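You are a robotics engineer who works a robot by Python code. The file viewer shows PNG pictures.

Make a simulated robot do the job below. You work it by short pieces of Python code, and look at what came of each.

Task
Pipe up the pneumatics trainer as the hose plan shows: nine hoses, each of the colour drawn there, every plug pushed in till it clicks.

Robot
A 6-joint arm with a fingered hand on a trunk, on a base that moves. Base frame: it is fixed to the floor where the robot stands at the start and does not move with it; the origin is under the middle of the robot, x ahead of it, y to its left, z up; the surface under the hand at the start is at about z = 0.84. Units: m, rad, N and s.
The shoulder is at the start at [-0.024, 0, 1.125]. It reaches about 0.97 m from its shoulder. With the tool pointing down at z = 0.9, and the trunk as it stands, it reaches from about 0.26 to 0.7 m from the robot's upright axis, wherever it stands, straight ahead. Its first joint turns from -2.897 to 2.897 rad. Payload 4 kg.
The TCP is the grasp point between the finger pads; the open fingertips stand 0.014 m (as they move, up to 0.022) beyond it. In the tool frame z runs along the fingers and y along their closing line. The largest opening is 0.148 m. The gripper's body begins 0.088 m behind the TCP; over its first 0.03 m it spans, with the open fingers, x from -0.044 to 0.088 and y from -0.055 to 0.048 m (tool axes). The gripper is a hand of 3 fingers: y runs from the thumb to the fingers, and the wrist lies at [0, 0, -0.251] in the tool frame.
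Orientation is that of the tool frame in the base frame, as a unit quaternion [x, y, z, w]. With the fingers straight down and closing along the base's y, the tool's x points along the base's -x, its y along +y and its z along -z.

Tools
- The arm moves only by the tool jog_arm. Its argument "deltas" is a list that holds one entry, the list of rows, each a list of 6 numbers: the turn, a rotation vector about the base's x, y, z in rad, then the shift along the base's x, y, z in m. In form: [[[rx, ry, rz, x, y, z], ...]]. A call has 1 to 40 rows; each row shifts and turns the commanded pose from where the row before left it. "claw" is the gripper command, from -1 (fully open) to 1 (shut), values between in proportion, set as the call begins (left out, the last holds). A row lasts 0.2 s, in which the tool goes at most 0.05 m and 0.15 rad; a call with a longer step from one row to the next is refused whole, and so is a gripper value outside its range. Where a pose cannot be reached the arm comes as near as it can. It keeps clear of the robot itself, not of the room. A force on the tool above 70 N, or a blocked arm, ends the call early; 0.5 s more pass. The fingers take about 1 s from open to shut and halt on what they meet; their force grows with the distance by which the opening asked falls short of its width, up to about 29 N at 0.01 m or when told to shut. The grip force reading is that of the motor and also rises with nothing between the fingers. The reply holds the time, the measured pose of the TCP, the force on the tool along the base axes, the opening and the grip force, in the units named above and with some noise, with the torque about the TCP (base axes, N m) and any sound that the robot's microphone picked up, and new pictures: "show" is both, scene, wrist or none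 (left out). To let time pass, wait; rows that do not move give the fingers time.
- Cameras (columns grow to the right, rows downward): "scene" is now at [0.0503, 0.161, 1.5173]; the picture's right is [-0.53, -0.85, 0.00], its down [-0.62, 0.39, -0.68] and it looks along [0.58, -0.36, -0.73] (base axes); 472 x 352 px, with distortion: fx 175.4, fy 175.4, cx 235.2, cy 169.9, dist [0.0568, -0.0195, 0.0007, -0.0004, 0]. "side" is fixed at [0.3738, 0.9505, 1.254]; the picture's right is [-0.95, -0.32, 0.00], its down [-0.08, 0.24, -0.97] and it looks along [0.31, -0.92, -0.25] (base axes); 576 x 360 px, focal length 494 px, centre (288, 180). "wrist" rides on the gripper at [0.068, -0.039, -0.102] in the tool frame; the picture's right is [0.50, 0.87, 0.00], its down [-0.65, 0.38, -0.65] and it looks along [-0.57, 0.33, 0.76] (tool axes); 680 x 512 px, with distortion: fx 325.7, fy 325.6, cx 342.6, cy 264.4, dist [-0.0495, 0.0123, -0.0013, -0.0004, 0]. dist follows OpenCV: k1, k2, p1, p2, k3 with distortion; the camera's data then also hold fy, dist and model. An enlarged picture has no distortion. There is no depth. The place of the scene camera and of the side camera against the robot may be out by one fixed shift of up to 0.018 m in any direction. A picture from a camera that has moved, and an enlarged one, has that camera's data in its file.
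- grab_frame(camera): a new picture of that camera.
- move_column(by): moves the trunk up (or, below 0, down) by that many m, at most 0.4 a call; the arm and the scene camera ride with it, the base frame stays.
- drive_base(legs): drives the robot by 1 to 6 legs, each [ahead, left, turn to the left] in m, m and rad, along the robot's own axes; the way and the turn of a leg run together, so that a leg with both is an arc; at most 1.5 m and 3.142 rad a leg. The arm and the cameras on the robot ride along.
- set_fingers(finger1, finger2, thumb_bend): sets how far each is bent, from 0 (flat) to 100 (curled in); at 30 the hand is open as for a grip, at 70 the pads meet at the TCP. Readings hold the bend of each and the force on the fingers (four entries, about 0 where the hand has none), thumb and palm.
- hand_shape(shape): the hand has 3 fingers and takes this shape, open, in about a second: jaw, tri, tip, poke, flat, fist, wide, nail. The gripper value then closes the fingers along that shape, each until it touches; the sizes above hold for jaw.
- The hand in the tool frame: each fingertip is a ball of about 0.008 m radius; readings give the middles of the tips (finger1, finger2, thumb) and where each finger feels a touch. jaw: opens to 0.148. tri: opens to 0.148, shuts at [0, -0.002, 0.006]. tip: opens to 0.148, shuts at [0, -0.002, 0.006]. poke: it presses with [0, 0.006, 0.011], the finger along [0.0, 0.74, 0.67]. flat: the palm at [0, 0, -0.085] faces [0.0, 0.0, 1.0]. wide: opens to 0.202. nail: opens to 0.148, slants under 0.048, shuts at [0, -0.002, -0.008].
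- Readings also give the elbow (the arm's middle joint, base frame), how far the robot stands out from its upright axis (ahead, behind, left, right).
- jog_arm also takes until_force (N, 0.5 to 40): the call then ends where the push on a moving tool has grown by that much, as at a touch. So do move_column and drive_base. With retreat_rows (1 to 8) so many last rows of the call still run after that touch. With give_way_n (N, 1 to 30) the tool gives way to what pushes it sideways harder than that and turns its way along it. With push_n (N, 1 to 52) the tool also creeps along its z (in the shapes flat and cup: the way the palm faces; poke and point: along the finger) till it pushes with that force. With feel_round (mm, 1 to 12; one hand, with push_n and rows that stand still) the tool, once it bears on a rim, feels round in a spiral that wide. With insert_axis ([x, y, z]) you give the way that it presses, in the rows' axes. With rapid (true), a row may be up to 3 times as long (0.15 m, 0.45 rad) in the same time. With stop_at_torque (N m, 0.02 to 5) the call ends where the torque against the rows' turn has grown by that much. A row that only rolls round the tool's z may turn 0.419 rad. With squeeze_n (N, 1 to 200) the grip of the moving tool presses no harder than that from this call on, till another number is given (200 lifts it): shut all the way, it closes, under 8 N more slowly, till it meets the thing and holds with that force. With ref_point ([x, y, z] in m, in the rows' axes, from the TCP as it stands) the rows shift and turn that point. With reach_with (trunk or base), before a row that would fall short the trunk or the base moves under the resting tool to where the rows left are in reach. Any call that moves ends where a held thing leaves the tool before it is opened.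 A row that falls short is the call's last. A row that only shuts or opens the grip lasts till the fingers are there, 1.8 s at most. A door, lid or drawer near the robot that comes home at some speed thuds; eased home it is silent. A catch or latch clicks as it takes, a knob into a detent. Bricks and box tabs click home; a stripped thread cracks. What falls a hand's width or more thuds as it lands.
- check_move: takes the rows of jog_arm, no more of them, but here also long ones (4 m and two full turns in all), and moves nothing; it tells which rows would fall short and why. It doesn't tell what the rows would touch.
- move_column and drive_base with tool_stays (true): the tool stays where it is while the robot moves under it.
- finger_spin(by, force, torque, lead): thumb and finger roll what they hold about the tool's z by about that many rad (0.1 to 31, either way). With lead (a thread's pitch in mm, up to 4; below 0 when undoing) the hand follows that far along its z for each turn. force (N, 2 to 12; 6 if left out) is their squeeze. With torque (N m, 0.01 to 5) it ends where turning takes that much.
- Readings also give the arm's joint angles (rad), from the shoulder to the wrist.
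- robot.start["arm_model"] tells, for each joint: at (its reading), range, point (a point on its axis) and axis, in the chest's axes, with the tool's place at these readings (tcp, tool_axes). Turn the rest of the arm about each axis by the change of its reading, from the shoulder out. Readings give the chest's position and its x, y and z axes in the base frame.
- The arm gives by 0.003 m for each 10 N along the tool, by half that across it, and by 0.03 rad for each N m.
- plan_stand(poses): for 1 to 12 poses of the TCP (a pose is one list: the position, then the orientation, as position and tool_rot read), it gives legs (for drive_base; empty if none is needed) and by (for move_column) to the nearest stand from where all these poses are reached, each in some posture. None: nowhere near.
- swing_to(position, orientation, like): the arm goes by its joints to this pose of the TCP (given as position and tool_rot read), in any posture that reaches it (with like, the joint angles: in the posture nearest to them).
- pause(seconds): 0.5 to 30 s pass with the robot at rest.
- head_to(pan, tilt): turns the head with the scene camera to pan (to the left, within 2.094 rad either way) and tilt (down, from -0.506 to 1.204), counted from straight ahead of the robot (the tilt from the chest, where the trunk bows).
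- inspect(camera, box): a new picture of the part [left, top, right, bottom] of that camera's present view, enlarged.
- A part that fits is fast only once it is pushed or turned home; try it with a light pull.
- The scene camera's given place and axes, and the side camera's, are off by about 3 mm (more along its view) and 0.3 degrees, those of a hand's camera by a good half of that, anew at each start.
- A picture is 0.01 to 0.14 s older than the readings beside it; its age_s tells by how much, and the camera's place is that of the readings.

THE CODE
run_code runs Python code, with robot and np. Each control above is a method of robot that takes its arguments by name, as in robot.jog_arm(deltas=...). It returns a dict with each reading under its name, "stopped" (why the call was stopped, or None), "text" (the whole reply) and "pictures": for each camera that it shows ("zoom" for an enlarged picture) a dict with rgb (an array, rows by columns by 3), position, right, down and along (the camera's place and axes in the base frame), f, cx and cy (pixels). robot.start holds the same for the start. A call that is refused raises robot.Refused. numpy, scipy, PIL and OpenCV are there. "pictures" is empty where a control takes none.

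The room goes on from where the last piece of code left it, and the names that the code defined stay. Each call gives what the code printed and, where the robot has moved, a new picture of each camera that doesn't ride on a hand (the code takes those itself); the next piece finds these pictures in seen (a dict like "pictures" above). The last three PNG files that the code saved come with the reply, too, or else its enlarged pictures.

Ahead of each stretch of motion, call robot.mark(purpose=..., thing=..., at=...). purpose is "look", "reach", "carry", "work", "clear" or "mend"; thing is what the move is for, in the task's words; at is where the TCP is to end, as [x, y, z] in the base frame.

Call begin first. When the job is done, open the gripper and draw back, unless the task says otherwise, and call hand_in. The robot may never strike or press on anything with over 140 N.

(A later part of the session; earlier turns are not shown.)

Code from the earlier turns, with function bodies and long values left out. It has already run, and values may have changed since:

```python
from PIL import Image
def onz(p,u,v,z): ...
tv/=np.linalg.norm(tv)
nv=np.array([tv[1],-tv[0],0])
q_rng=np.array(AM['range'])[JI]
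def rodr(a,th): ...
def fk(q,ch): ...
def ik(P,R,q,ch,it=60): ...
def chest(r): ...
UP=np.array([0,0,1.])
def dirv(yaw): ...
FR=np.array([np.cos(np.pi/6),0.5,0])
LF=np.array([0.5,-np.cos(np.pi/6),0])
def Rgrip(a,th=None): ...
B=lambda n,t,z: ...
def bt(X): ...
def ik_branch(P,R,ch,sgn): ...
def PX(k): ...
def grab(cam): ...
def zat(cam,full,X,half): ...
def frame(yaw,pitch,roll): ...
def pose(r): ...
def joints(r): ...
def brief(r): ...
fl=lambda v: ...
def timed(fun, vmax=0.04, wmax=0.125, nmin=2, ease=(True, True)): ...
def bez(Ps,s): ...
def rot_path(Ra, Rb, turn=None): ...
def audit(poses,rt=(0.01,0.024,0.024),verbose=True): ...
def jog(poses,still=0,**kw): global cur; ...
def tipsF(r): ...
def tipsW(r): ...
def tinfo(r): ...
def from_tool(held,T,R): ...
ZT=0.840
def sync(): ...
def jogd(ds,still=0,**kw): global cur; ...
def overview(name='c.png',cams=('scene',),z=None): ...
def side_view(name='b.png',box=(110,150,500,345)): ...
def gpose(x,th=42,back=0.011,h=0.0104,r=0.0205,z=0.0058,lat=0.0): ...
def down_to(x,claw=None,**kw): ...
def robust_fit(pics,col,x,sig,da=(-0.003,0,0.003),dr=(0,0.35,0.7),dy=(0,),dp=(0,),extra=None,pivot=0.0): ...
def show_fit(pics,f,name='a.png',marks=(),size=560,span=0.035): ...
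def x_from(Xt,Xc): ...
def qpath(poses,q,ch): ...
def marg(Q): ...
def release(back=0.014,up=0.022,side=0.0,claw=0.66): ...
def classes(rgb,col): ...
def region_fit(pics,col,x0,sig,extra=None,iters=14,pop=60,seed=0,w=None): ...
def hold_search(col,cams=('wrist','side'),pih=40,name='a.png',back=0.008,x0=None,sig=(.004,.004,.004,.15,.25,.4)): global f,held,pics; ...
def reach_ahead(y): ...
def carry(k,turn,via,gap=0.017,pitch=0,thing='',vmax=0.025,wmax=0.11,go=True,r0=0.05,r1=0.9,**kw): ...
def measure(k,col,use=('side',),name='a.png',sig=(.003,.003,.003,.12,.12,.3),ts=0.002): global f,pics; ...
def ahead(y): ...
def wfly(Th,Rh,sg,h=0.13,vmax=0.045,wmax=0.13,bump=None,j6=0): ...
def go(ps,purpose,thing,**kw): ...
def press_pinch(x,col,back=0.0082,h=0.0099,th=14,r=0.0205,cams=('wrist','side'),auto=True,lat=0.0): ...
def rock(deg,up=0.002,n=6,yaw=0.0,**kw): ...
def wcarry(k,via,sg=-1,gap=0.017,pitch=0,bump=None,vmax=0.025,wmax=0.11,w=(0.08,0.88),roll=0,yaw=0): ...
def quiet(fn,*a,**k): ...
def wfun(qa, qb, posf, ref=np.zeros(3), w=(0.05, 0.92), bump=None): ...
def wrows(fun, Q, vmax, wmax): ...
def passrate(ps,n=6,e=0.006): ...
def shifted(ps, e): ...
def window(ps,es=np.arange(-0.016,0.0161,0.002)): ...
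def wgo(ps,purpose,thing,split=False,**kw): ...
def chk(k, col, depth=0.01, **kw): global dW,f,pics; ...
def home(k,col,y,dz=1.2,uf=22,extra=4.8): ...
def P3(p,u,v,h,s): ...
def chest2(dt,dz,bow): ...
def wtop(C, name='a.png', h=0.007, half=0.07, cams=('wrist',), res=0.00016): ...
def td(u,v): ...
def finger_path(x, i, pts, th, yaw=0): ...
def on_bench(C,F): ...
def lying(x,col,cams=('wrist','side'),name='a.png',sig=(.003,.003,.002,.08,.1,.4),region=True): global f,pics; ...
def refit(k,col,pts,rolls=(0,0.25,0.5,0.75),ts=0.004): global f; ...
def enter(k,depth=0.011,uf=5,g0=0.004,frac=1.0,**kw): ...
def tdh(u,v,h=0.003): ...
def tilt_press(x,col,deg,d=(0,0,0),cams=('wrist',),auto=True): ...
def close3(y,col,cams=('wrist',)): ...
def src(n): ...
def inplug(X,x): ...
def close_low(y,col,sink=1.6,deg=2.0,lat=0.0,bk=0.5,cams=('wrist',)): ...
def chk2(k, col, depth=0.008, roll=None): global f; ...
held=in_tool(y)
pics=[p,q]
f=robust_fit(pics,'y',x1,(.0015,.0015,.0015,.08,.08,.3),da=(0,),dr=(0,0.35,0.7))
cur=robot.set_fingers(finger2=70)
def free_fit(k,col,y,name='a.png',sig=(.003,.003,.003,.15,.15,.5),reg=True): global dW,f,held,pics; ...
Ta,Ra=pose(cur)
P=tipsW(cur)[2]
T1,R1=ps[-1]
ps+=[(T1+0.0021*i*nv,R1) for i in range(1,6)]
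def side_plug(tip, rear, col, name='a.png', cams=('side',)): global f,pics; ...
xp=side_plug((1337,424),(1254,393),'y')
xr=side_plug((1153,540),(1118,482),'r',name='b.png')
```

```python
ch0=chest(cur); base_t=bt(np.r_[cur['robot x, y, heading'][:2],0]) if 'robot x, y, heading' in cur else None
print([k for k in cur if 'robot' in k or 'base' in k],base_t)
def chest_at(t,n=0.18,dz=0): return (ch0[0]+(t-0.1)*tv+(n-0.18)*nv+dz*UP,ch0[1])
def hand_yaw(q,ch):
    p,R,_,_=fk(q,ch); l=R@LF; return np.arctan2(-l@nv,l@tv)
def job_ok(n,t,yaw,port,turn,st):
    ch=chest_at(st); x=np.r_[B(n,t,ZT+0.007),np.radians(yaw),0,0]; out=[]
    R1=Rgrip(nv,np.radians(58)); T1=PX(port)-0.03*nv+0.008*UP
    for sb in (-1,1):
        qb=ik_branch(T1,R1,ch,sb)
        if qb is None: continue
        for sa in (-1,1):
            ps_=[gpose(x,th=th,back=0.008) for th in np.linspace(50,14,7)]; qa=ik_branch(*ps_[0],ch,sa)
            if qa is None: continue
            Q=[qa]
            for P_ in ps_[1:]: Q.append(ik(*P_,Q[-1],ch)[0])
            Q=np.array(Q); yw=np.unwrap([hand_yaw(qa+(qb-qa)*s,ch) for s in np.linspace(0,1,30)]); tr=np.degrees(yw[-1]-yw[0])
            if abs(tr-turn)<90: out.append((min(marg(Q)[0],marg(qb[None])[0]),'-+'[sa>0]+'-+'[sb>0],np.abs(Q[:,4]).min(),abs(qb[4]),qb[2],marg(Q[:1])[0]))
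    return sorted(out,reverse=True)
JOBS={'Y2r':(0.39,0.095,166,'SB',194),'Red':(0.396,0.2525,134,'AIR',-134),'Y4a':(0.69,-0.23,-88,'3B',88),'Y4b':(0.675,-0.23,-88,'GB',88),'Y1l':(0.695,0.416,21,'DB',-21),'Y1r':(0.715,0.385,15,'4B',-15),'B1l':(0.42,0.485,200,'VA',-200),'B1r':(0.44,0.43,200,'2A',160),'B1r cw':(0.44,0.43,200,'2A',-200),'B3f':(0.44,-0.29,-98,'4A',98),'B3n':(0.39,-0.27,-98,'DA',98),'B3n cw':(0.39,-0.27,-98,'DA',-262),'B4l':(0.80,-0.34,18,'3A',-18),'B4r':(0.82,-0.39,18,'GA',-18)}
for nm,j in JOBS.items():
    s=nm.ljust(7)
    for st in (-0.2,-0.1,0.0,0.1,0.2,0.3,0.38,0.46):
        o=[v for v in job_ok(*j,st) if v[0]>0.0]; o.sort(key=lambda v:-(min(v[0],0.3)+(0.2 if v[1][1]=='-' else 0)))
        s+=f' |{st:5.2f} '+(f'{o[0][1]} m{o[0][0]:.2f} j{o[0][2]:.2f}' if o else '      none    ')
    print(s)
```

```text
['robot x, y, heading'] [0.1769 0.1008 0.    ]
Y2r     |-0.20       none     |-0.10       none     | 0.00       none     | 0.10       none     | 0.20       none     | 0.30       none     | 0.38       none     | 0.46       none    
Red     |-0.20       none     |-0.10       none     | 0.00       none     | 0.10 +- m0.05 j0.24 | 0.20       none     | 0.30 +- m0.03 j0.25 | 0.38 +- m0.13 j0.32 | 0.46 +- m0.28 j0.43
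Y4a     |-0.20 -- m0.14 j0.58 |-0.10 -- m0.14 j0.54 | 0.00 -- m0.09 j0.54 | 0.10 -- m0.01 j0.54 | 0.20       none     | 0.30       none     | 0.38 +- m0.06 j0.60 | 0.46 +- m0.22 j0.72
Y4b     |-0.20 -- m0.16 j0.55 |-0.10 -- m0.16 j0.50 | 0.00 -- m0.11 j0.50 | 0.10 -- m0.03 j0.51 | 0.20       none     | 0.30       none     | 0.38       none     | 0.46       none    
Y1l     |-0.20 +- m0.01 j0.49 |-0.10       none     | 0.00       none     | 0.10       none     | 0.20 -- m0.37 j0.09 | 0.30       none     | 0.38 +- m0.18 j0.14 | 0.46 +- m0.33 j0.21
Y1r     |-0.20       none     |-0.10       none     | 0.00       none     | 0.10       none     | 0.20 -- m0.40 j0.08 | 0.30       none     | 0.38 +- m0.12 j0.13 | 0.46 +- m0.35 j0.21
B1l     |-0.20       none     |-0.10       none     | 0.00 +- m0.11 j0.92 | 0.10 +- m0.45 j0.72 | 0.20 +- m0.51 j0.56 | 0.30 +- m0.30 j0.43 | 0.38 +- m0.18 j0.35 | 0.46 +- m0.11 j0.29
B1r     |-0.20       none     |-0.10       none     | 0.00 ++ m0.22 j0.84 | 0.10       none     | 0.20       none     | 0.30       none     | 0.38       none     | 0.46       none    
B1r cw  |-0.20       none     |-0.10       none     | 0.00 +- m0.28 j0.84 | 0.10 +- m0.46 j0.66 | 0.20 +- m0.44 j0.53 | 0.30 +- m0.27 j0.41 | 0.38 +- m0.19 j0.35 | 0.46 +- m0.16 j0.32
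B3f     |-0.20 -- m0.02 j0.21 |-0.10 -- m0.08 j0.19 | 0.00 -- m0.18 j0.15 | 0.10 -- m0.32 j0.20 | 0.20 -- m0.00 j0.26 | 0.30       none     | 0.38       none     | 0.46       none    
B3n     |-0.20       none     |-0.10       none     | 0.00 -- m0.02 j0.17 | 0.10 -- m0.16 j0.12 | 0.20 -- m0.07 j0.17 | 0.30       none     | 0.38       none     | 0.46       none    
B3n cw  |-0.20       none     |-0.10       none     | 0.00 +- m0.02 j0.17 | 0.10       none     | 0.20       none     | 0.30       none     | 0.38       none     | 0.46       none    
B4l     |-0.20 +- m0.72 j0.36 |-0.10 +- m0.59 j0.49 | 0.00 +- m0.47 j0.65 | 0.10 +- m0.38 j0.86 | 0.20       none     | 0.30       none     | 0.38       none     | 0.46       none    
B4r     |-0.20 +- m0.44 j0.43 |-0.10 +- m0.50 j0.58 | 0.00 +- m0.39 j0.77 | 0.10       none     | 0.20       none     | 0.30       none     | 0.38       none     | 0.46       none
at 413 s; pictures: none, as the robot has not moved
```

```python
print(q_rng.round(2).tolist())
for st in (0.1,0.2,0.26,0.32,0.38,0.44):
    ch=chest_at(st); R1=Rgrip(nv,np.radians(58)); print('stand',st)
    for nm,x,k,sa in (('Y2r',xp,'SB',-1),('Red',xr,'AIR',1)):
        qs=[ik_branch(*gpose(x,th=th,back=0.008),ch,sa) for th in (14,45)]; qb=ik_branch(PX(k)-0.03*nv+0.008*UP,R1,ch,-1)
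        print('  ',nm,[None if q is None else q.round(2).tolist() for q in qs+[qb]])
```

```text
[[-2.86, 2.86], [-1.47, 2.06], [0.03, 2.57], [-2.86, 2.86], [-2.01, 2.01], [-3.0, 3.0]]
stand 0.1
   Y2r [[0.41, 0.56, 2.55, -2.81, -0.22, 0.89], [0.46, 0.82, 2.12, -2.99, -0.93, 1.03], [0.91, 0.93, 1.89, -0.7, -0.81, 1.31]]
   Red [[-0.04, 0.56, 2.51, 1.19, 0.24, -2.09], [0.28, 0.79, 2.27, 0.87, 0.81, -2.09], [-0.57, 1.28, 0.91, 1.67, -0.78, -0.08]]
stand 0.2
   Y2r [[0.75, 0.58, 2.48, -3.1, -0.27, 0.85], [0.7, 0.84, 2.05, 3.1, -0.98, 0.97], [1.07, 1.01, 1.66, -1.0, -0.77, 1.53]]
   Red [[0.31, 0.56, 2.58, 1.11, 0.23, -2.36], [0.56, 0.8, 2.24, 0.61, 0.84, -2.11], [-0.47, 1.08, 1.38, 1.31, -0.73, 0.32]]
stand 0.26
   Y2r [[0.92, 0.61, 2.4, 3.08, -0.33, 0.78], [0.82, 0.87, 1.97, 3.0, -1.03, 0.92], [1.15, 1.08, 1.48, -1.19, -0.75, 1.69]]
   Red [[0.53, 0.56, 2.57, 0.88, 0.23, -2.35], [0.71, 0.81, 2.19, 0.45, 0.88, -2.1], [-0.4, 1.01, 1.58, 1.1, -0.73, 0.51]]
stand 0.32
   Y2r [[1.06, 0.64, 2.28, 3.02, -0.4, 0.7], [0.94, 0.91, 1.86, 2.92, -1.09, 0.87], [1.22, 1.17, 1.26, -1.39, -0.76, 1.89]]
   Red [[0.74, 0.58, 2.52, 0.6, 0.26, -2.27], [0.85, 0.84, 2.11, 0.32, 0.94, -2.1], [-0.31, 0.95, 1.74, 0.91, -0.75, 0.67]]
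stand 0.38
   Y2r [[1.17, 0.69, 2.15, 3.0, -0.48, 0.6], [1.03, 0.96, 1.72, 2.86, -1.16, 0.8], [1.28, 1.3, 0.97, -1.6, -0.79, 2.13]]
   Red [[0.91, 0.6, 2.44, 0.37, 0.32, -2.22], [0.97, 0.87, 2.0, 0.2, 1.02, -2.11], [-0.21, 0.91, 1.87, 0.73, -0.78, 0.8]]
stand 0.44
   Y2r [[1.26, 0.75, 1.99, 2.99, -0.57, 0.51], [1.12, 1.02, 1.56, 2.81, -1.24, 0.73], [1.33, 1.55, 0.42, -1.89, -0.88, 2.52]]
   Red [[1.06, 0.63, 2.33, 0.22, 0.4, -2.22], [1.07, 0.91, 1.87, 0.11, 1.11, -2.13], [-0.1, 0.88, 1.97, 0.55, -0.82, 0.91]]
at 413 s; pictures: none, as the robot has not moved
```

```python
Th,Rh=gpose(xp,th=48,back=0.0125); Th=Th+0.028*UP
ps=wfly(Th,Rh,1,h=0.14)
ok=wgo(ps,'reach','yellow hose plug (hose from 1B)',claw=0.64)
if ok: xp=lying(xp,'y',cams=('wrist','side'))
```

```text
q [-0.49  1.    1.49  1.45 -0.85  0.33] -> [ 0.47  0.78  2.1   0.14  1.04 -2.1 ] margin [0.18 3.  ] rows 29 clear [0.062 0.027]
........########.......
t 419.3 stopped None TCP [0.3997 0.0923 0.889 ] F [-0.   0.1 -0.5] q [ 0.47  0.78  2.09  0.13  1.04 -2.1 ]
  bend [63.0, 63.0, 63.0] ff [0.0, 0.1, 0.0, 0.1, 0.0, 0.0] gf 0.0 tips [[0.018, 0.0099, 0.0062], [-0.018, 0.0097, 0.0055], [-0.0006, -0.0204, 0.006]]
  >> joints allow a turn about the tool's z of: [5.061, -0.873]
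  miss mm [-0.  -0.7 -0.9] mrad [-2.6  0.8  6.4]
plug [0.3893 0.097  0.8486] [166.3   0.1 -26.9] [57, 154] 0.27
[[6.7, 2.1, 51.4], [-14.6, -15.8, 28.6], [-14.5, 19.0, 28.4]] [60.  37.2 36.9]
at 419 s; pictures: scene, side, a.png
```

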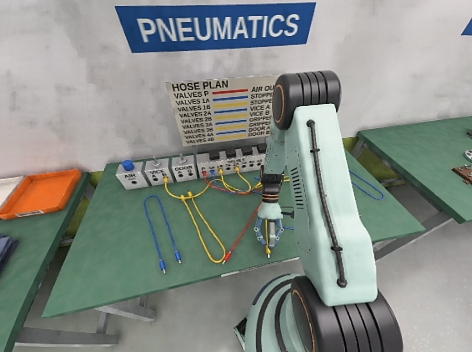

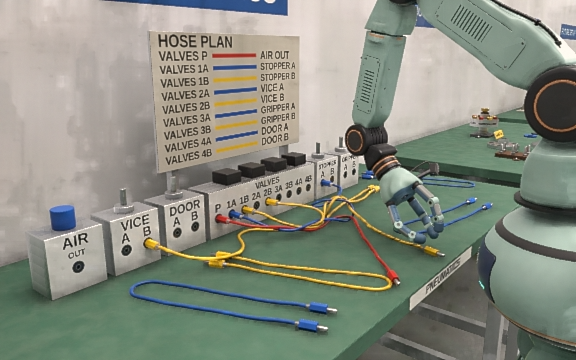

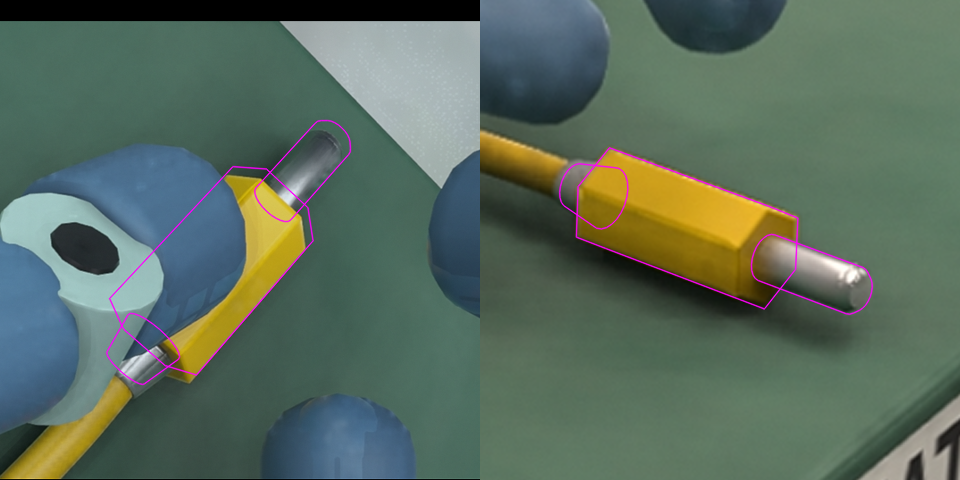

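```python
x=xp.copy(); x[:3]+=-0.002*dirv(x[3])-0.001*np.cross(UP,dirv(x[3])); x[2]=ZT+0.008
xp=lying(x,'y',cams=('wrist',),name='b.png',sig=(.002,.002,.0005,.04,.02,.15))
robot.mark(purpose='reach',thing='yellow hose plug (hose from 1B)',at=fl(gpose(xp,th=48,back=0.0125)[0]))
down_to(xp,th=48,back=0.0128,h=0.0098,r=0.021)
xp=lying(xp,'y',cams=('wrist',),sig=(.002,.002,.0005,.04,.02,.15))
```

```text
plug [0.3909 0.0969 0.8482] [166.   -1.  -23.7] [97] 0.32
[[8.2, 2.5, 51.9], [-13.0, -15.6, 29.0], [-13.1, 19.2, 28.8]] [60.  37.2 36.9]
audit {'n': 4.0, 'err': 0.0, 'lim': 0.478, 'j5': 0.999, 'dq': 0.029, 'box': 0.178, 'table': -0.002} q_end [ 0.47  0.85  2.07  0.15  1.   -2.11]
t 420.4 stopped None TCP [0.4012 0.0942 0.8619] F [-0.4 -0.9  1.4] q [ 0.47  0.86  2.06  0.15  1.   -2.1 ]
  bend [63.0, 63.0, 63.0] ff [0.0, 0.0, 0.0, 0.0, 0.3, 0.0] gf 0.1 tips [[0.018, 0.0099, 0.0062], [-0.018, 0.0097, 0.0055], [-0.0006, -0.0204, 0.006]]
  >> touch: [-, -, [-0.0049, -0.0229, 0.0147]]
  >> joints allow a turn about the tool's z of: [5.061, -0.873]
  miss mm [ 0.5 -0.3  0.4] mrad [-2.6  0.4 -2.3]
  touch th [-15.7  17.4  14.7] h 0.4
[[7.2, 0.7, 24.9], [-14.2, -17.1, 2.0], [-13.8, 17.7, 1.8]] h [33.  10.2  9.9]
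plug [0.391  0.0961 0.8482] [165.7  -0.5 -24.3] [129] 0.3
[[7.5, -0.1, 24.8], [-13.8, -18.0, 1.9], [-13.6, 16.8, 1.7]] [33.  10.2  9.9]
at 420 s; pictures: scene, side, b.png, a.png
```

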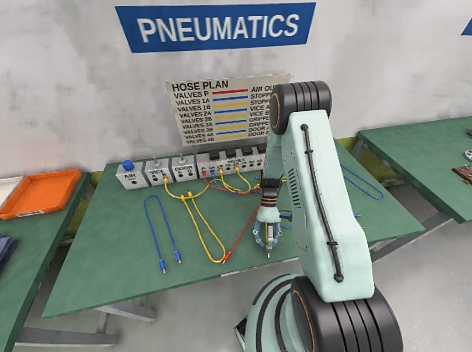

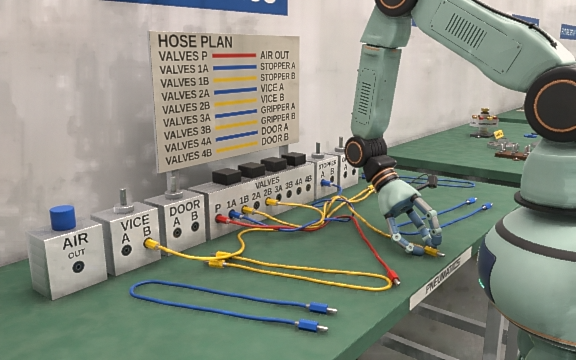

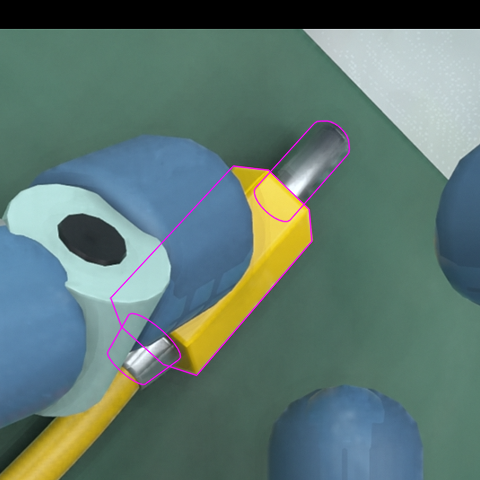

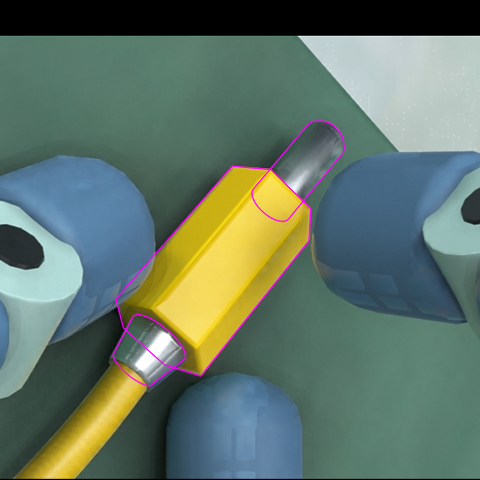

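```python
def close_direct(x,col,fw=2.0,sink=2.2,lat=0.0,sq=4):
    ab=bt(dirv(x[3])); lb=bt(np.cross(UP,dirv(x[3]))); D=fw*ab+lat*lb+np.array([0,0,-sink])
    jogd([tuple(0.5*D),tuple(0.5*D)],still=2,claw=0.9,squeeze_n=sq); print(tipsF(cur).round(1).tolist(),((tipsW(cur)[:,2]-ZT)*1e3).round(1))
    y=hold_search(col,cams=('wrist',),x0=x,sig=(.002,.002,.001,.06,.08,.2)); ahead(y); return y
y=close_direct(xp,'y',lat=0.5)
```

```text
t 421.7 stopped None TCP [0.3976 0.095  0.8606] F [-0.8 -0.1  0.3] q [ 0.47  0.86  2.07  0.15  0.99 -2.1 ]
  bend [70.0, 66.0, 67.0] ff [1.6, 3.9, 0.0, 0.1, 4.4, 0.0] gf 3.2 tips [[0.0081, 0.0052, 0.0043], [-0.0134, 0.008, 0.0053], [0.0, -0.0137, 0.0068]]
  >> mean force: [0.17, 0.1, 0.27]
  >> touch: [[0.0049, 0.0041, 0.0119], [-0.0101, 0.0037, 0.005], [-0.0025, -0.0091, 0.006]]
  >> joints allow a turn about the tool's z of: [5.061, -0.873]
  touch f1 [ 6.3 -1.1 11.9] h 17.3
  touch f2 [-6.9 -8.3  5. ] h 12.1
  touch th [-6.7  6.6  6. ] h 11.6
  moved [-2.7  1.9 -1.5]
[[9.6, -0.5, 4.3], [-7.6, -13.6, 5.3], [-6.8, 11.9, 6.8]] [24.6 11.1 10.7]
region [0.3893 0.0989 0.8488] [165.3  -3.4 -22.7] 196
plug [0.3894 0.0986 0.849 ] [166.4  -2.3 -21.2] [79] 0.38
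held c [-1.8 -0.3 14.9] pitch-in-hand 39.9 yaw 0.5
   f1 touch in plug [ 2.8 -0.8  8.1] tip [-0.9 -0.2 15.6]
   f2 touch in plug [-11.   -7.8   2.4] tip [-11.3 -13.2   1.7]
   th touch in plug [-10.    7.    1.9] tip [-9.4 12.3  1.3]
room for the stem mm [np.float64(18.0), np.float64(18.5), np.float64(31.6), np.float64(46.3), np.float64(29.8), np.float64(44.5)]
at 422 s; pictures: scene, side, a.png
```

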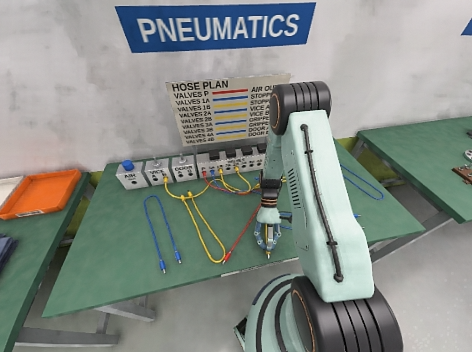

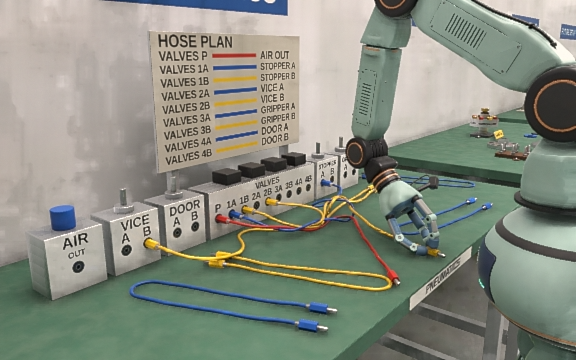

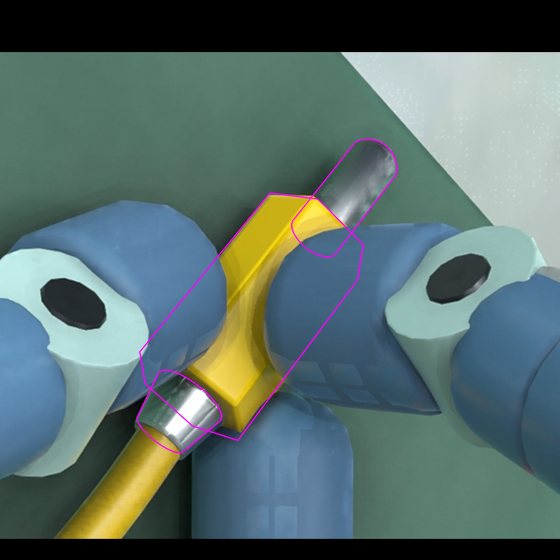

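```python
robot.mark(purpose='carry',thing='yellow hose plug to STOPPER B',at=fl(PX('SB')-0.05*nv))
jogd([(0,0,2),(0,0,4),(0,0,6)],squeeze_n=6); print(tipsF(cur).round(1).tolist())
y=hold_search('y',x0=from_tool(held,*pose(cur)),cams=('wrist','side'),sig=(.002,.002,.002,.08,.15,.3)); ahead(y)
```

```text
t 422.8 stopped None TCP [0.3977 0.0946 0.871 ] F [ 0.3 -0.2 -0.1] q [ 0.47  0.83  2.08  0.15  1.01 -2.1 ]
  bend [71.0, 66.0, 67.0] ff [1.1, 4.8, 0.0, 0.0, 4.8, 0.1] gf 4.0 tips [[0.0072, 0.0035, 0.0036], [-0.0126, 0.0082, 0.0058], [0.0, -0.0137, 0.0068]]
  >> touch: [[0.0031, 0.0032, 0.011], [-0.0104, 0.0038, 0.0058], [-0.0027, -0.0089, 0.006]]
  >> joints allow a turn about the tool's z of: [5.061, -0.873]
  touch f1 [ 4.3 -1.2 11. ] h 26.8
  touch f2 [-7.1 -8.5  5.8] h 21.8
  touch th [-6.8  6.4  6. ] h 22.0
  moved [-0.6 -2.3 11.3]
[[8.0, 0.6, 3.6], [-6.8, -13.4, 5.8], [-6.8, 11.9, 6.8]]
region [0.388  0.0971 0.8596] [166.9  -3.1 -26.8] 481
plug [0.3883 0.0967 0.8594] [166.3  -3.5 -27.8] [74, 112] 0.36
held c [-2.1 -0.6 15.9] pitch-in-hand 38.5 yaw 0.5
   f1 touch in plug [ 0.2 -0.6  8. ] tip [-3.3  1.2 15.6]
   f2 touch in plug [-11.1  -7.8   2.3] tip [-10.9 -12.7   2.6]
   th touch in plug [-10.6   7.    2.5] tip [-10.   12.6   2. ]
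room for the stem mm [np.float64(20.5), np.float64(21.0), np.float64(31.3), np.float64(46.1), np.float64(30.3), np.float64(45.2)]
at 423 s; pictures: scene, side, a.png
```

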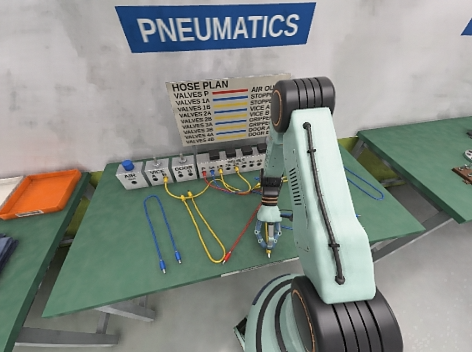

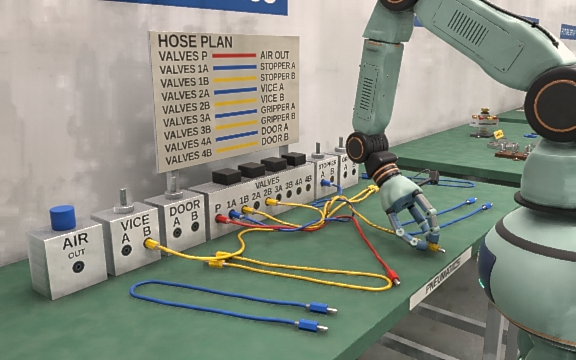

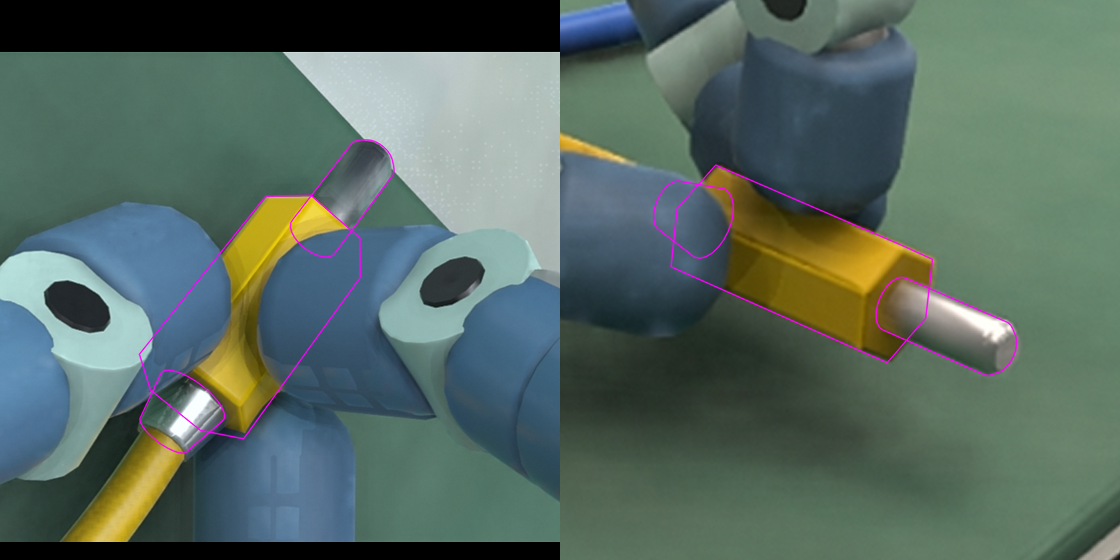

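```python
cur=robot.set_fingers(finger1=69); brief(cur); tinfo(cur); print(tipsF(cur).round(1).tolist())
y=hold_search('y',x0=from_tool(held,*pose(cur)),cams=('wrist','side'),sig=(.001,.001,.001,.05,.08,.2)); ahead(y)
via=[(0.41,0.10,1.02),(0.46,0.04,1.08),(0.52,-0.10,1.06),(0.64,-0.16,0.98)]
ps=wcarry('SB',via,vmax=0.032,wmax=0.13,w=(0.10,0.85))
```

```text
t 423.7 stopped None TCP [0.3978 0.0946 0.8708] F [-0.2 -0.5  0. ] q [ 0.47  0.83  2.08  0.14  1.01 -2.1 ]
  bend [70.0, 66.0, 67.0] ff [0.0, 4.2, 0.1, 0.1, 4.2, 0.0] gf 4.3 tips [[0.0092, 0.0047, 0.0044], [-0.0122, 0.0086, 0.0057], [-0.0004, -0.0137, 0.0064]]
  >> mean force: [-0.11, 0.02, -0.06]
  >> touch: [-, [-0.0108, 0.0041, 0.0057], [-0.0037, -0.0082, 0.0066]]
  touch f2 [-7.3 -9.   5.7] h 21.5
  touch th [-7.3  5.3  6.6] h 21.0
[[10.3, 0.5, 4.4], [-6.3, -13.5, 5.7], [-7.2, 11.7, 6.4]]
region [0.3879 0.0976 0.8602] [167.1   0.7 -25.2] 518
plug [0.3881 0.0974 0.8602] [166.7   0.  -25.6] [75, 120] 0.34
held c [-1.1 -1.2 15.6] pitch-in-hand 42.0 yaw 0.9
   f2 touch in plug [-11.6  -7.6   2. ] tip [-11.  -12.2   2.7]
   th touch in plug [-10.7   6.6   1.4] tip [-10.7  13.    1.6]
room for the stem mm [np.float64(17.4), np.float64(17.6), np.float64(31.4), np.float64(46.1), np.float64(31.1), np.float64(45.6)]
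q [ 0.47  0.83  2.08  0.15  1.01 -2.1 ] -> [ 0.91  0.83  1.94 -0.8  -0.61  1.42] margin [0.08 3.  ] rows 34 clear [0.033 0.036]
   [0.39  0.097 0.875] [167.  -2. -26.]
   [0.41  0.085 0.956] [163. -16. -25.]
   [0.43  0.063 0.997] [155. -33. -18.]
   [0.453 0.035 1.019] [139. -48. -18.]
   [0.479 0.004 1.03 ] [112. -58. -29.]
   [ 0.508 -0.029  1.031] [ 76. -59. -49.]
   [ 0.543 -0.063  1.021] [ 48. -52. -60.]
   [ 0.577 -0.089  1.007] [ 29. -37. -63.]
   [ 0.614 -0.114  0.985] [ 18. -23. -57.]
   [ 0.661 -0.135  0.954] [  8. -12. -44.]
   [ 0.711 -0.148  0.918] [ -1.  -2. -27.]
   [ 0.759 -0.15   0.885] [ -0.  -0. -26.]
at 424 s; pictures: scene, side, a.png
```

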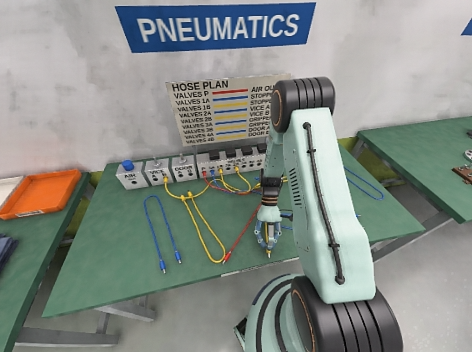

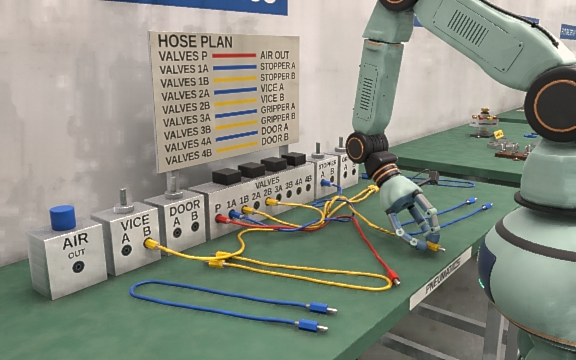

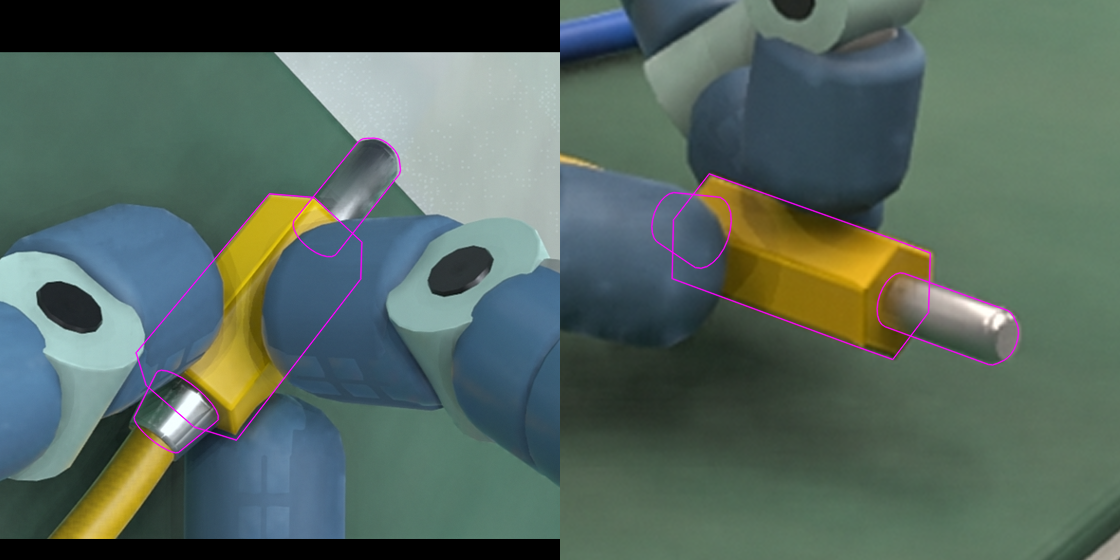

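```python
via=[(0.43,0.10,0.99),(0.49,0.05,1.04),(0.54,-0.08,1.02),(0.64,-0.16,0.97)]
ps=wcarry('SB',via,vmax=0.030,wmax=0.13,w=(0.08,0.88),bump=(0.0,0.6,0))
```

```text
q [ 0.47  0.83  2.08  0.15  1.01 -2.1 ] -> [ 0.91  0.83  1.94 -0.8  -0.61  1.42] margin [0.4 3. ] rows 35 clear [0.033 0.036]
   [0.393 0.097 0.873] [167.  -2. -26.]
   [0.427 0.084 0.945] [163. -14. -20.]
   [0.459 0.056 0.981] [153. -24.  -8.]
   [0.488 0.024 0.997] [142. -35.   1.]
   [ 0.516 -0.009  1.001] [128. -48.   5.]
   [ 0.545 -0.041  0.998] [104. -60.  -5.]
   [ 0.576 -0.071  0.988] [ 63. -64. -34.]
   [ 0.608 -0.097  0.974] [ 31. -53. -53.]
   [ 0.644 -0.121  0.955] [ 15. -39. -55.]
   [ 0.67  -0.133  0.94 ] [ 10. -21. -47.]
   [ 0.708 -0.146  0.916] [  2.  -8. -35.]
   [ 0.752 -0.15   0.888] [ -0.  -0. -26.]
at 424 s; pictures: none, as the robot has not moved
```

```python
ps=carry('SB',-167,via,go=False,vmax=0.030,wmax=0.125,r0=0.06,r1=0.88)
ok=carry('SB',-167,via,thing='yellow hose plug to STOPPER B',vmax=0.030,wmax=0.125,r0=0.06,r1=0.88)
if ok and not cur['stopped']: measure('SB','y',ts=0.004)
```

```text
audit {'n': 28.0, 'err': 0.0, 'lim': 0.484, 'j5': 0.609, 'dq': 0.216, 'box': 0.034, 'table': 0.022} q_end [ 0.91  0.83  1.94  2.34  0.61 -1.72]
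audit {'n': 28.0, 'err': 0.0, 'lim': 0.484, 'j5': 0.609, 'dq': 0.216, 'box': 0.034, 'table': 0.022} q_end [ 0.91  0.83  1.94  2.34  0.61 -1.72]
t 427.9 stopped stopped in row 19: the held thing left the tool; the commanded pose is now the measured one TCP [ 0.5846 -0.0922  0.9923] F [-0.7 -0.1  0.2] q [ 1.19  0.64  1.94  1.    1.12 -1.54]
  bend [70.0, 68.0, 68.0] ff [0.0, 0.0, 0.0, 0.1, 0.0, 0.0] gf 0.0 tips [[0.0075, 0.004, 0.0052], [-0.0108, 0.0055, 0.005], [0.0005, -0.0092, 0.0045]]
  >> joints allow a turn about the tool's z of: [4.538, -1.396]
  >> stopped in row 19: the held thing left the tool; the commanded pose is now the measured one
  miss mm [-164.    56.6   96.1] mrad [   1.7    3.7 1032.3]
[[8.5, 0.3, 5.2], [-6.6, -10.2, 5.0], [-4.2, 8.2, 4.5]]
at 428 s; pictures: scene, side
```

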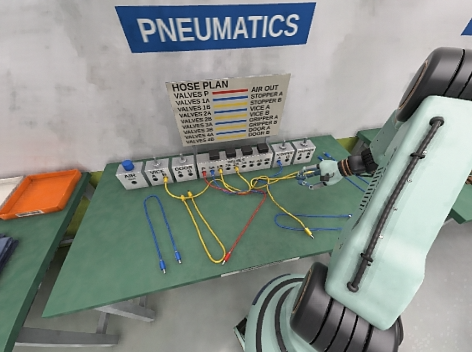

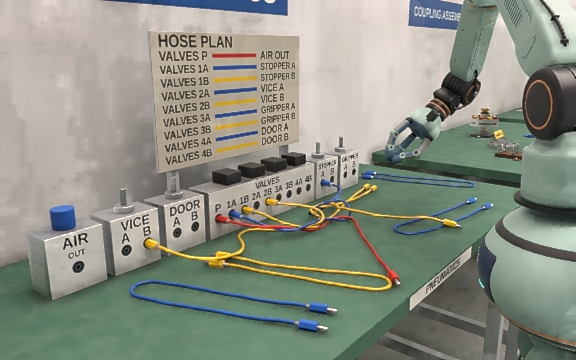

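```python
print(cur['text'][-500:]); side_view('b.png'); overview('c.png'); Image.fromarray(grab('wrist')['rgb']).save('a.png')
```

```text
, 1.943, 0.995, 1.124, -1.539]
elbow: [0.3071, -0.2067, 1.4364]
joints allow a turn about the tool's z of: [4.538, -1.396]
trunk travel left (down, up): [-0.315, 0.002]
robot x, y, heading: [0.2011, 0.0318, -0.001]
stands out: [0.337, 0.26, 0.36, 0.502]
chest position: [0.165, 0.0302, 1.1693]
chest axes: [[0.9974, 0.0006, -0.0716], [-0.0006, 1.0, 0.0], [0.0716, 0.0, 0.9974]]
head pan, tilt: [-0.56, 0.817]
stopped in row 19: the held thing left the tool; the commanded pose is now the measured one
at 428 s; pictures: b.png, c.png, a.png
```

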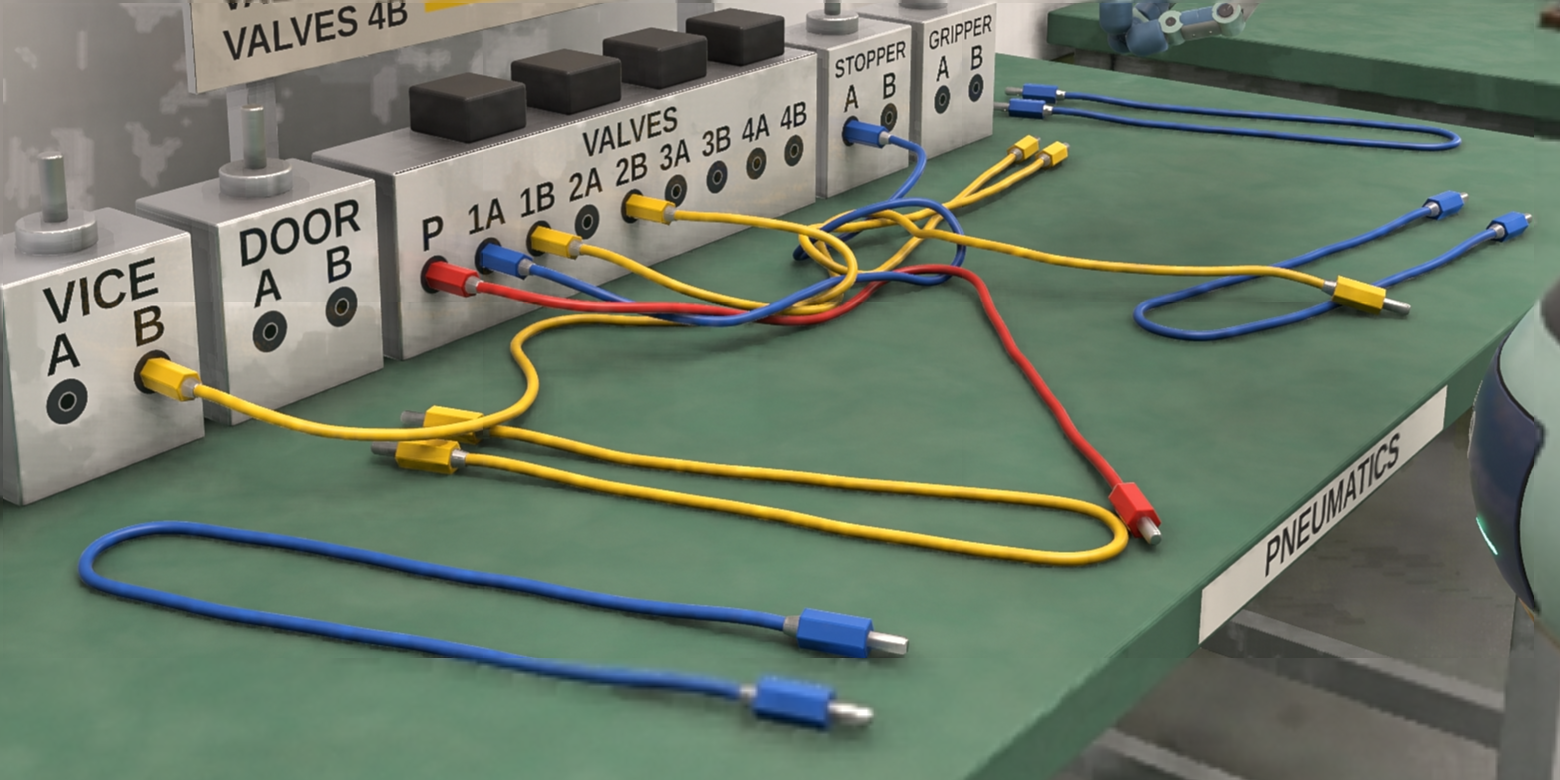

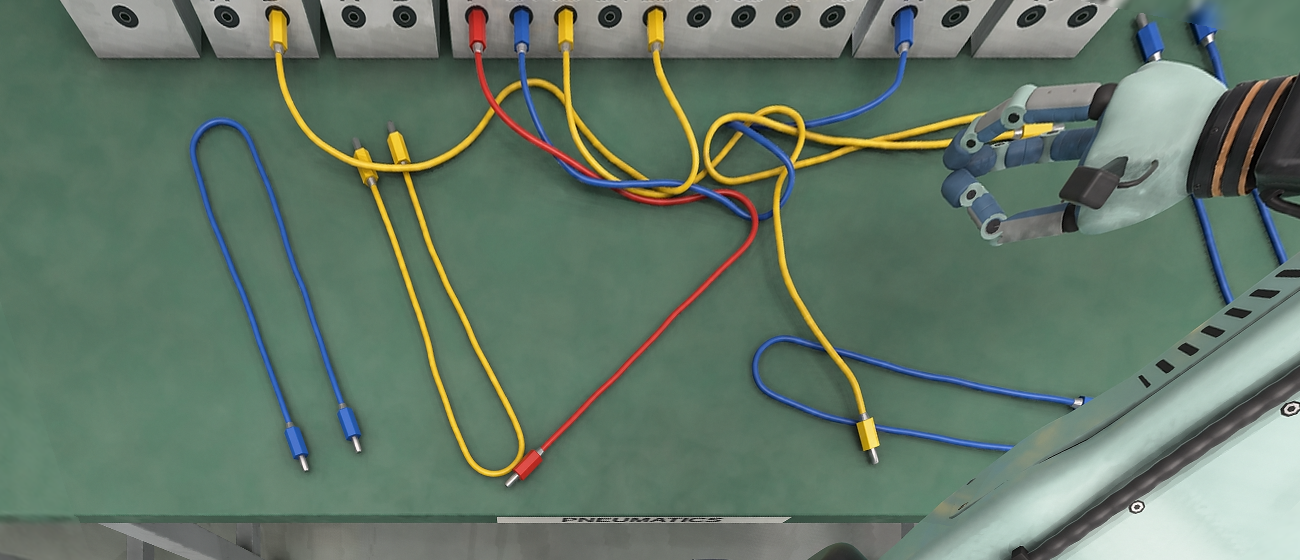

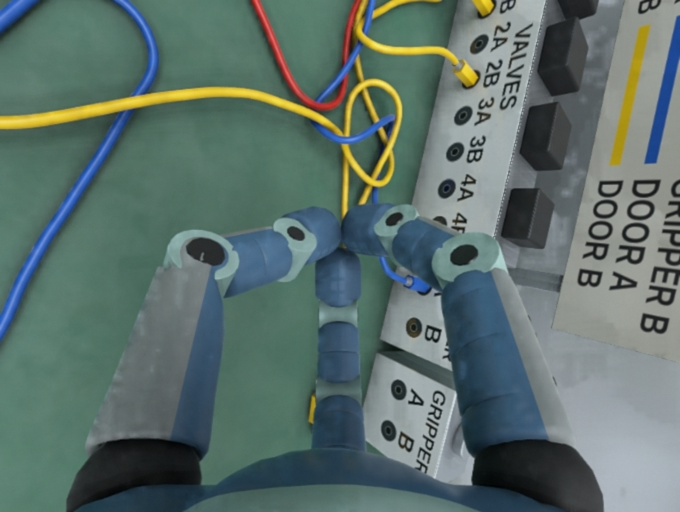

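```python
D=grab('side'); Xt=onz(D,110+1408/4,150+308/4,ZT+0.0045); Xr=onz(D,110+1330/4,150+289/4,ZT+0.014); x=x_from(Xt,Xr); print(bt(x[:3]),np.degrees(x[3:5]),np.linalg.norm(Xt-Xr))
pics=[zat(c,grab(c),x[:3],{'side':30,'scene':30}[c]) for c in ('side','scene')]
x,_=region_fit(pics,'y',x,np.array([.004,.004,.002,.15,.1,.4]),extra=on_bench,iters=10,pop=50)
f=robust_fit(pics,'y',x,(.002,.002,.002,.08,.08,.3),da=(0,),dr=(0,),dp=(0,),extra=on_bench); show_fit(pics,f,'a.png',size=560,span=0.05); xp=f['x'].copy()
ch=chest(cur)
for sg in (-1,1):
    for th in (14,30,50): print(sg,th,ik_branch(*gpose(xp,th=th,back=0.008),ch,sg).round(2))
print(joints(cur))
```

```text
[ 0.4226 -0.0852  0.8503] [-149.73    -11.8061] 0.046431927970121814
plug [ 0.4244 -0.0851  0.8508] [-158.2  -12.5    9.3] [142, 116] 0.25
-1 14 [ 0.83  0.62  2.33  2.73 -0.33  0.6 ]
-1 30 [ 0.7   0.72  2.17  2.65 -0.66  0.78]
-1 50 [ 0.59  0.91  1.93  2.65 -1.06  0.85]
1 14 [ 0.83  0.62  2.33 -0.41  0.33 -2.54]
1 30 [ 0.7   0.72  2.17 -0.49  0.66 -2.37]
1 50 [ 0.59  0.91  1.93 -0.49  1.06 -2.29]
[ 1.194  0.639  1.943  0.995  1.124 -1.539]
at 428 s; pictures: a.png
```

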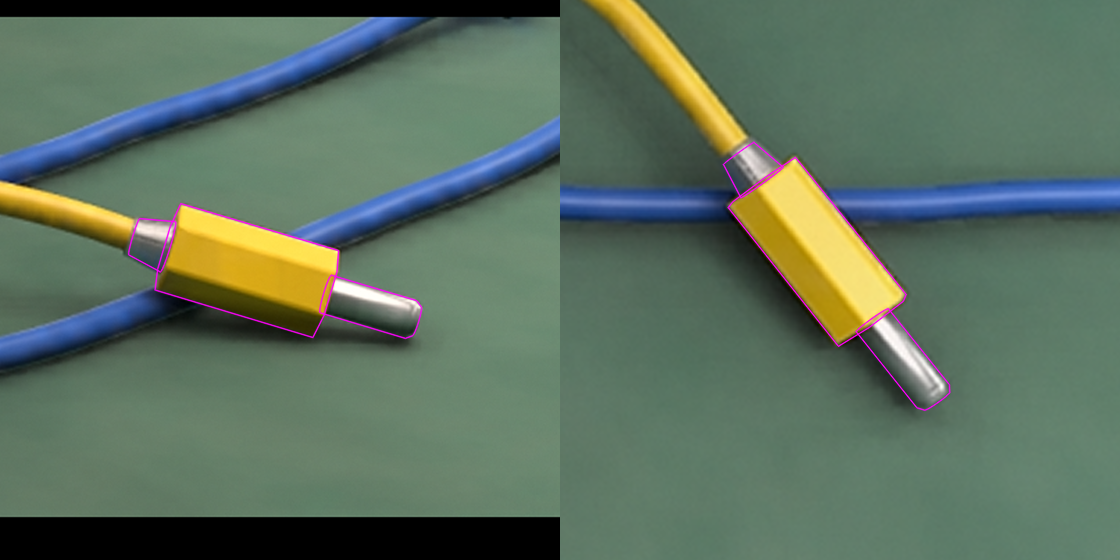

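```python
def hpose(x,th=45,back=0.023,dz=0.0,r=0.0104,lat=0.0,hmin=0.0102):
    # pose for the closed pair of tips at 'back' behind the plug's middle, on its axis
    F=frame(x[3],x[4],0); a=dirv(x[3]); G=x[:3]-back*F[:,0]+lat*np.cross(UP,a)+dz*UP; G[2]=max(G[2],ZT+hmin); R=Rgrip(a,np.radians(th))
    return G-R@(-0.5*r*FR+[0,0,0.006]),R
Th,Rh=hpose(xp,th=43); Th=Th+0.030*UP
ps=wfly(Th,Rh,-1,h=0.12)
ok=wgo(ps,'mend','dropped yellow hose plug',claw=0.64)
if ok: xp=lying(xp,'y',cams=('wrist',),sig=(.002,.002,.001,.05,.04,.2)); wtop(xp[:3],'b.png',h=0.003,half=0.06)
```

```text
q [ 1.2   0.64  1.94  0.99  1.12 -1.54] -> [ 0.6   0.77  1.99  2.69 -1.01  0.79] margin [0.04 3.  ] rows 33 clear [0.169 0.031]
.........##############
t 435.0 stopped None TCP [ 0.4445 -0.0759  0.8934] F [-0.2  0.3 -0.4] q [ 0.6   0.77  2.    2.69 -1.01  0.8 ]
  bend [63.0, 63.0, 63.0] ff [0.0, 0.0, 0.0, 0.0, 0.0, 0.0] gf 0.0 tips [[0.0175, 0.0114, 0.006], [-0.0197, 0.0102, 0.0053], [0.0007, -0.0215, 0.0069]]
  >> joints allow a turn about the tool's z of: [2.094, -3.665]
  miss mm [-0.9  0.8 -0.3] mrad [-3.4  2.7  4. ]
plug [ 0.426  -0.0855  0.8505] [-158.9  -13.2    9.1] [97] 0.31
[[-2.8, -2.6, 53.4], [-26.9, -20.5, 31.4], [-25.1, 17.2, 31.6]] [63.9 41.9 42.1]
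at 435 s; pictures: scene, side, a.png, b.png
```

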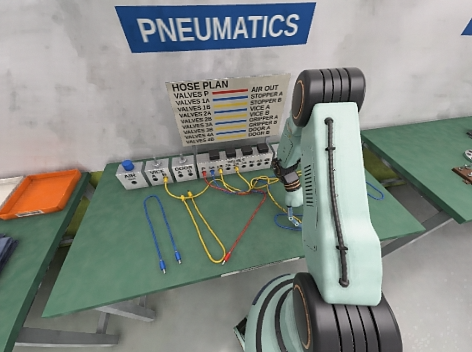

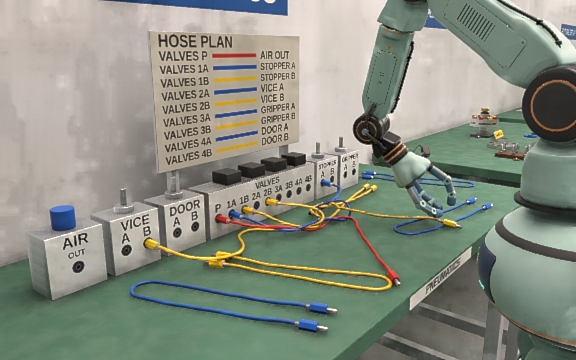

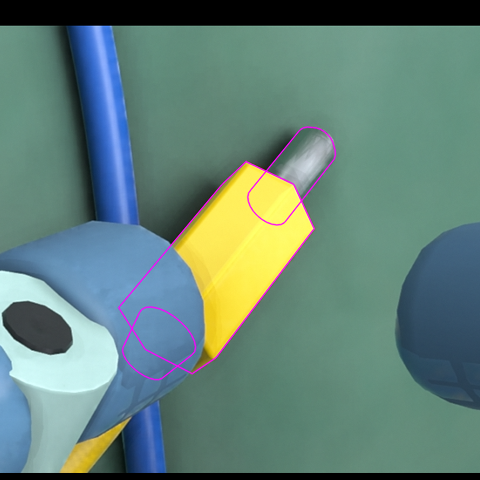

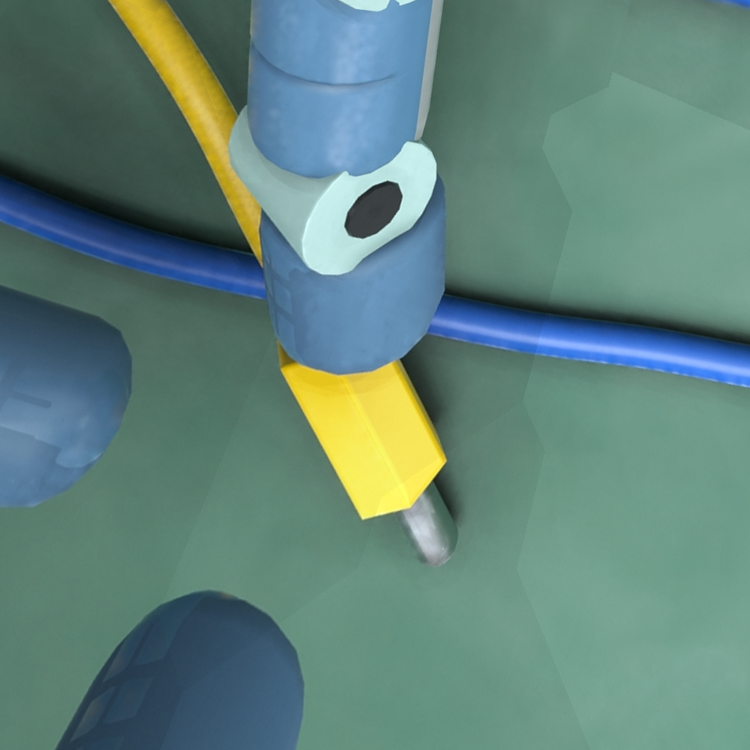

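```python
Hb=np.array([td(*uv) for uv in [(20,205),(100,232),(200,266),(470,320),(600,343)]]); print([inplug(X,xp).tolist() for X in Hb])
Tg,Rg=hpose(xp,th=43,back=0.0235,dz=-0.0005); 
def seg_d(P,H): return min(np.linalg.norm(P-(a+(b-a)*np.clip((P-a)@(b-a)/((b-a)@(b-a)),0,1))) for a,b in zip(H[:-1],H[1:]))
for t in cur['fingertips']: P=Tg+Rg@np.array(t); print(inplug(P,xp),round(seg_d(P,Hb)*1e3,1))
```

```text
[[-45.8, -43.2, 3.0], [-37.2, -32.8, 3.0], [-26.4, -19.8, 3.0], [-2.7, 17.4, 3.0], [8.2, 35.4, 3.0]]
[-3.8 -1.1 33.1] 31.4
[-28.3 -18.7  11.2] 8.5
[-25.9  19.   11.3] 22.0
at 435 s; pictures: none, as the robot has not moved
```

```python
Tg,Rg=hpose(xp,th=43,back=0.0235,dz=0.0003); Ta,Ra=pose(cur); rp=rot_path(Ra,Rg)
ps=timed(lambda s:(bez([Ta,Tg+0.02*UP,Tg+0.01*UP,Tg],s),rp(min(1,s/0.7))),vmax=0.012,nmin=4)
go(ps,'mend','dropped yellow hose plug',claw=0.75,squeeze_n=8); tinfo(cur)
xp=lying(xp,'y',cams=('wrist',),sig=(.002,.002,.001,.05,.04,.2)); F=frame(xp[3],xp[4],0); print([(F.T@(t-xp[:3])*1e3).round(1).tolist() for t in tipsW(cur)])
```

```text
t 436.3 stopped None TCP [ 0.4472 -0.077   0.8646] F [-0.1 -0.1 -0.1] q [ 0.6   0.85  1.96  2.69 -0.98  0.81]
  bend [66.0, 65.0, 65.0] ff [0.0, 0.1, 0.0, 0.1, 0.0, 0.0] gf 0.1 tips [[0.014, 0.0073, 0.006], [-0.0148, 0.0086, 0.005], [-0.0002, -0.0173, 0.0066]]
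  >> joints allow a turn about the tool's z of: [2.094, -3.84]
  miss mm [-0.4  0.2  0.5] mrad [2.8 3.3 2.4]
plug [ 0.4259 -0.0837  0.8501] [-158.5  -11.9    8.4] [113] 0.42
[[-8.0, 1.2, 20.6], [-26.5, -14.3, 4.8], [-25.5, 15.4, 3.3]] [30.7 14.9 13.4]
[[-12.1, 1.2, 18.5], [-26.9, -14.3, -0.8], [-25.7, 15.4, -2.0]]
at 436 s; pictures: scene, side, a.png
```

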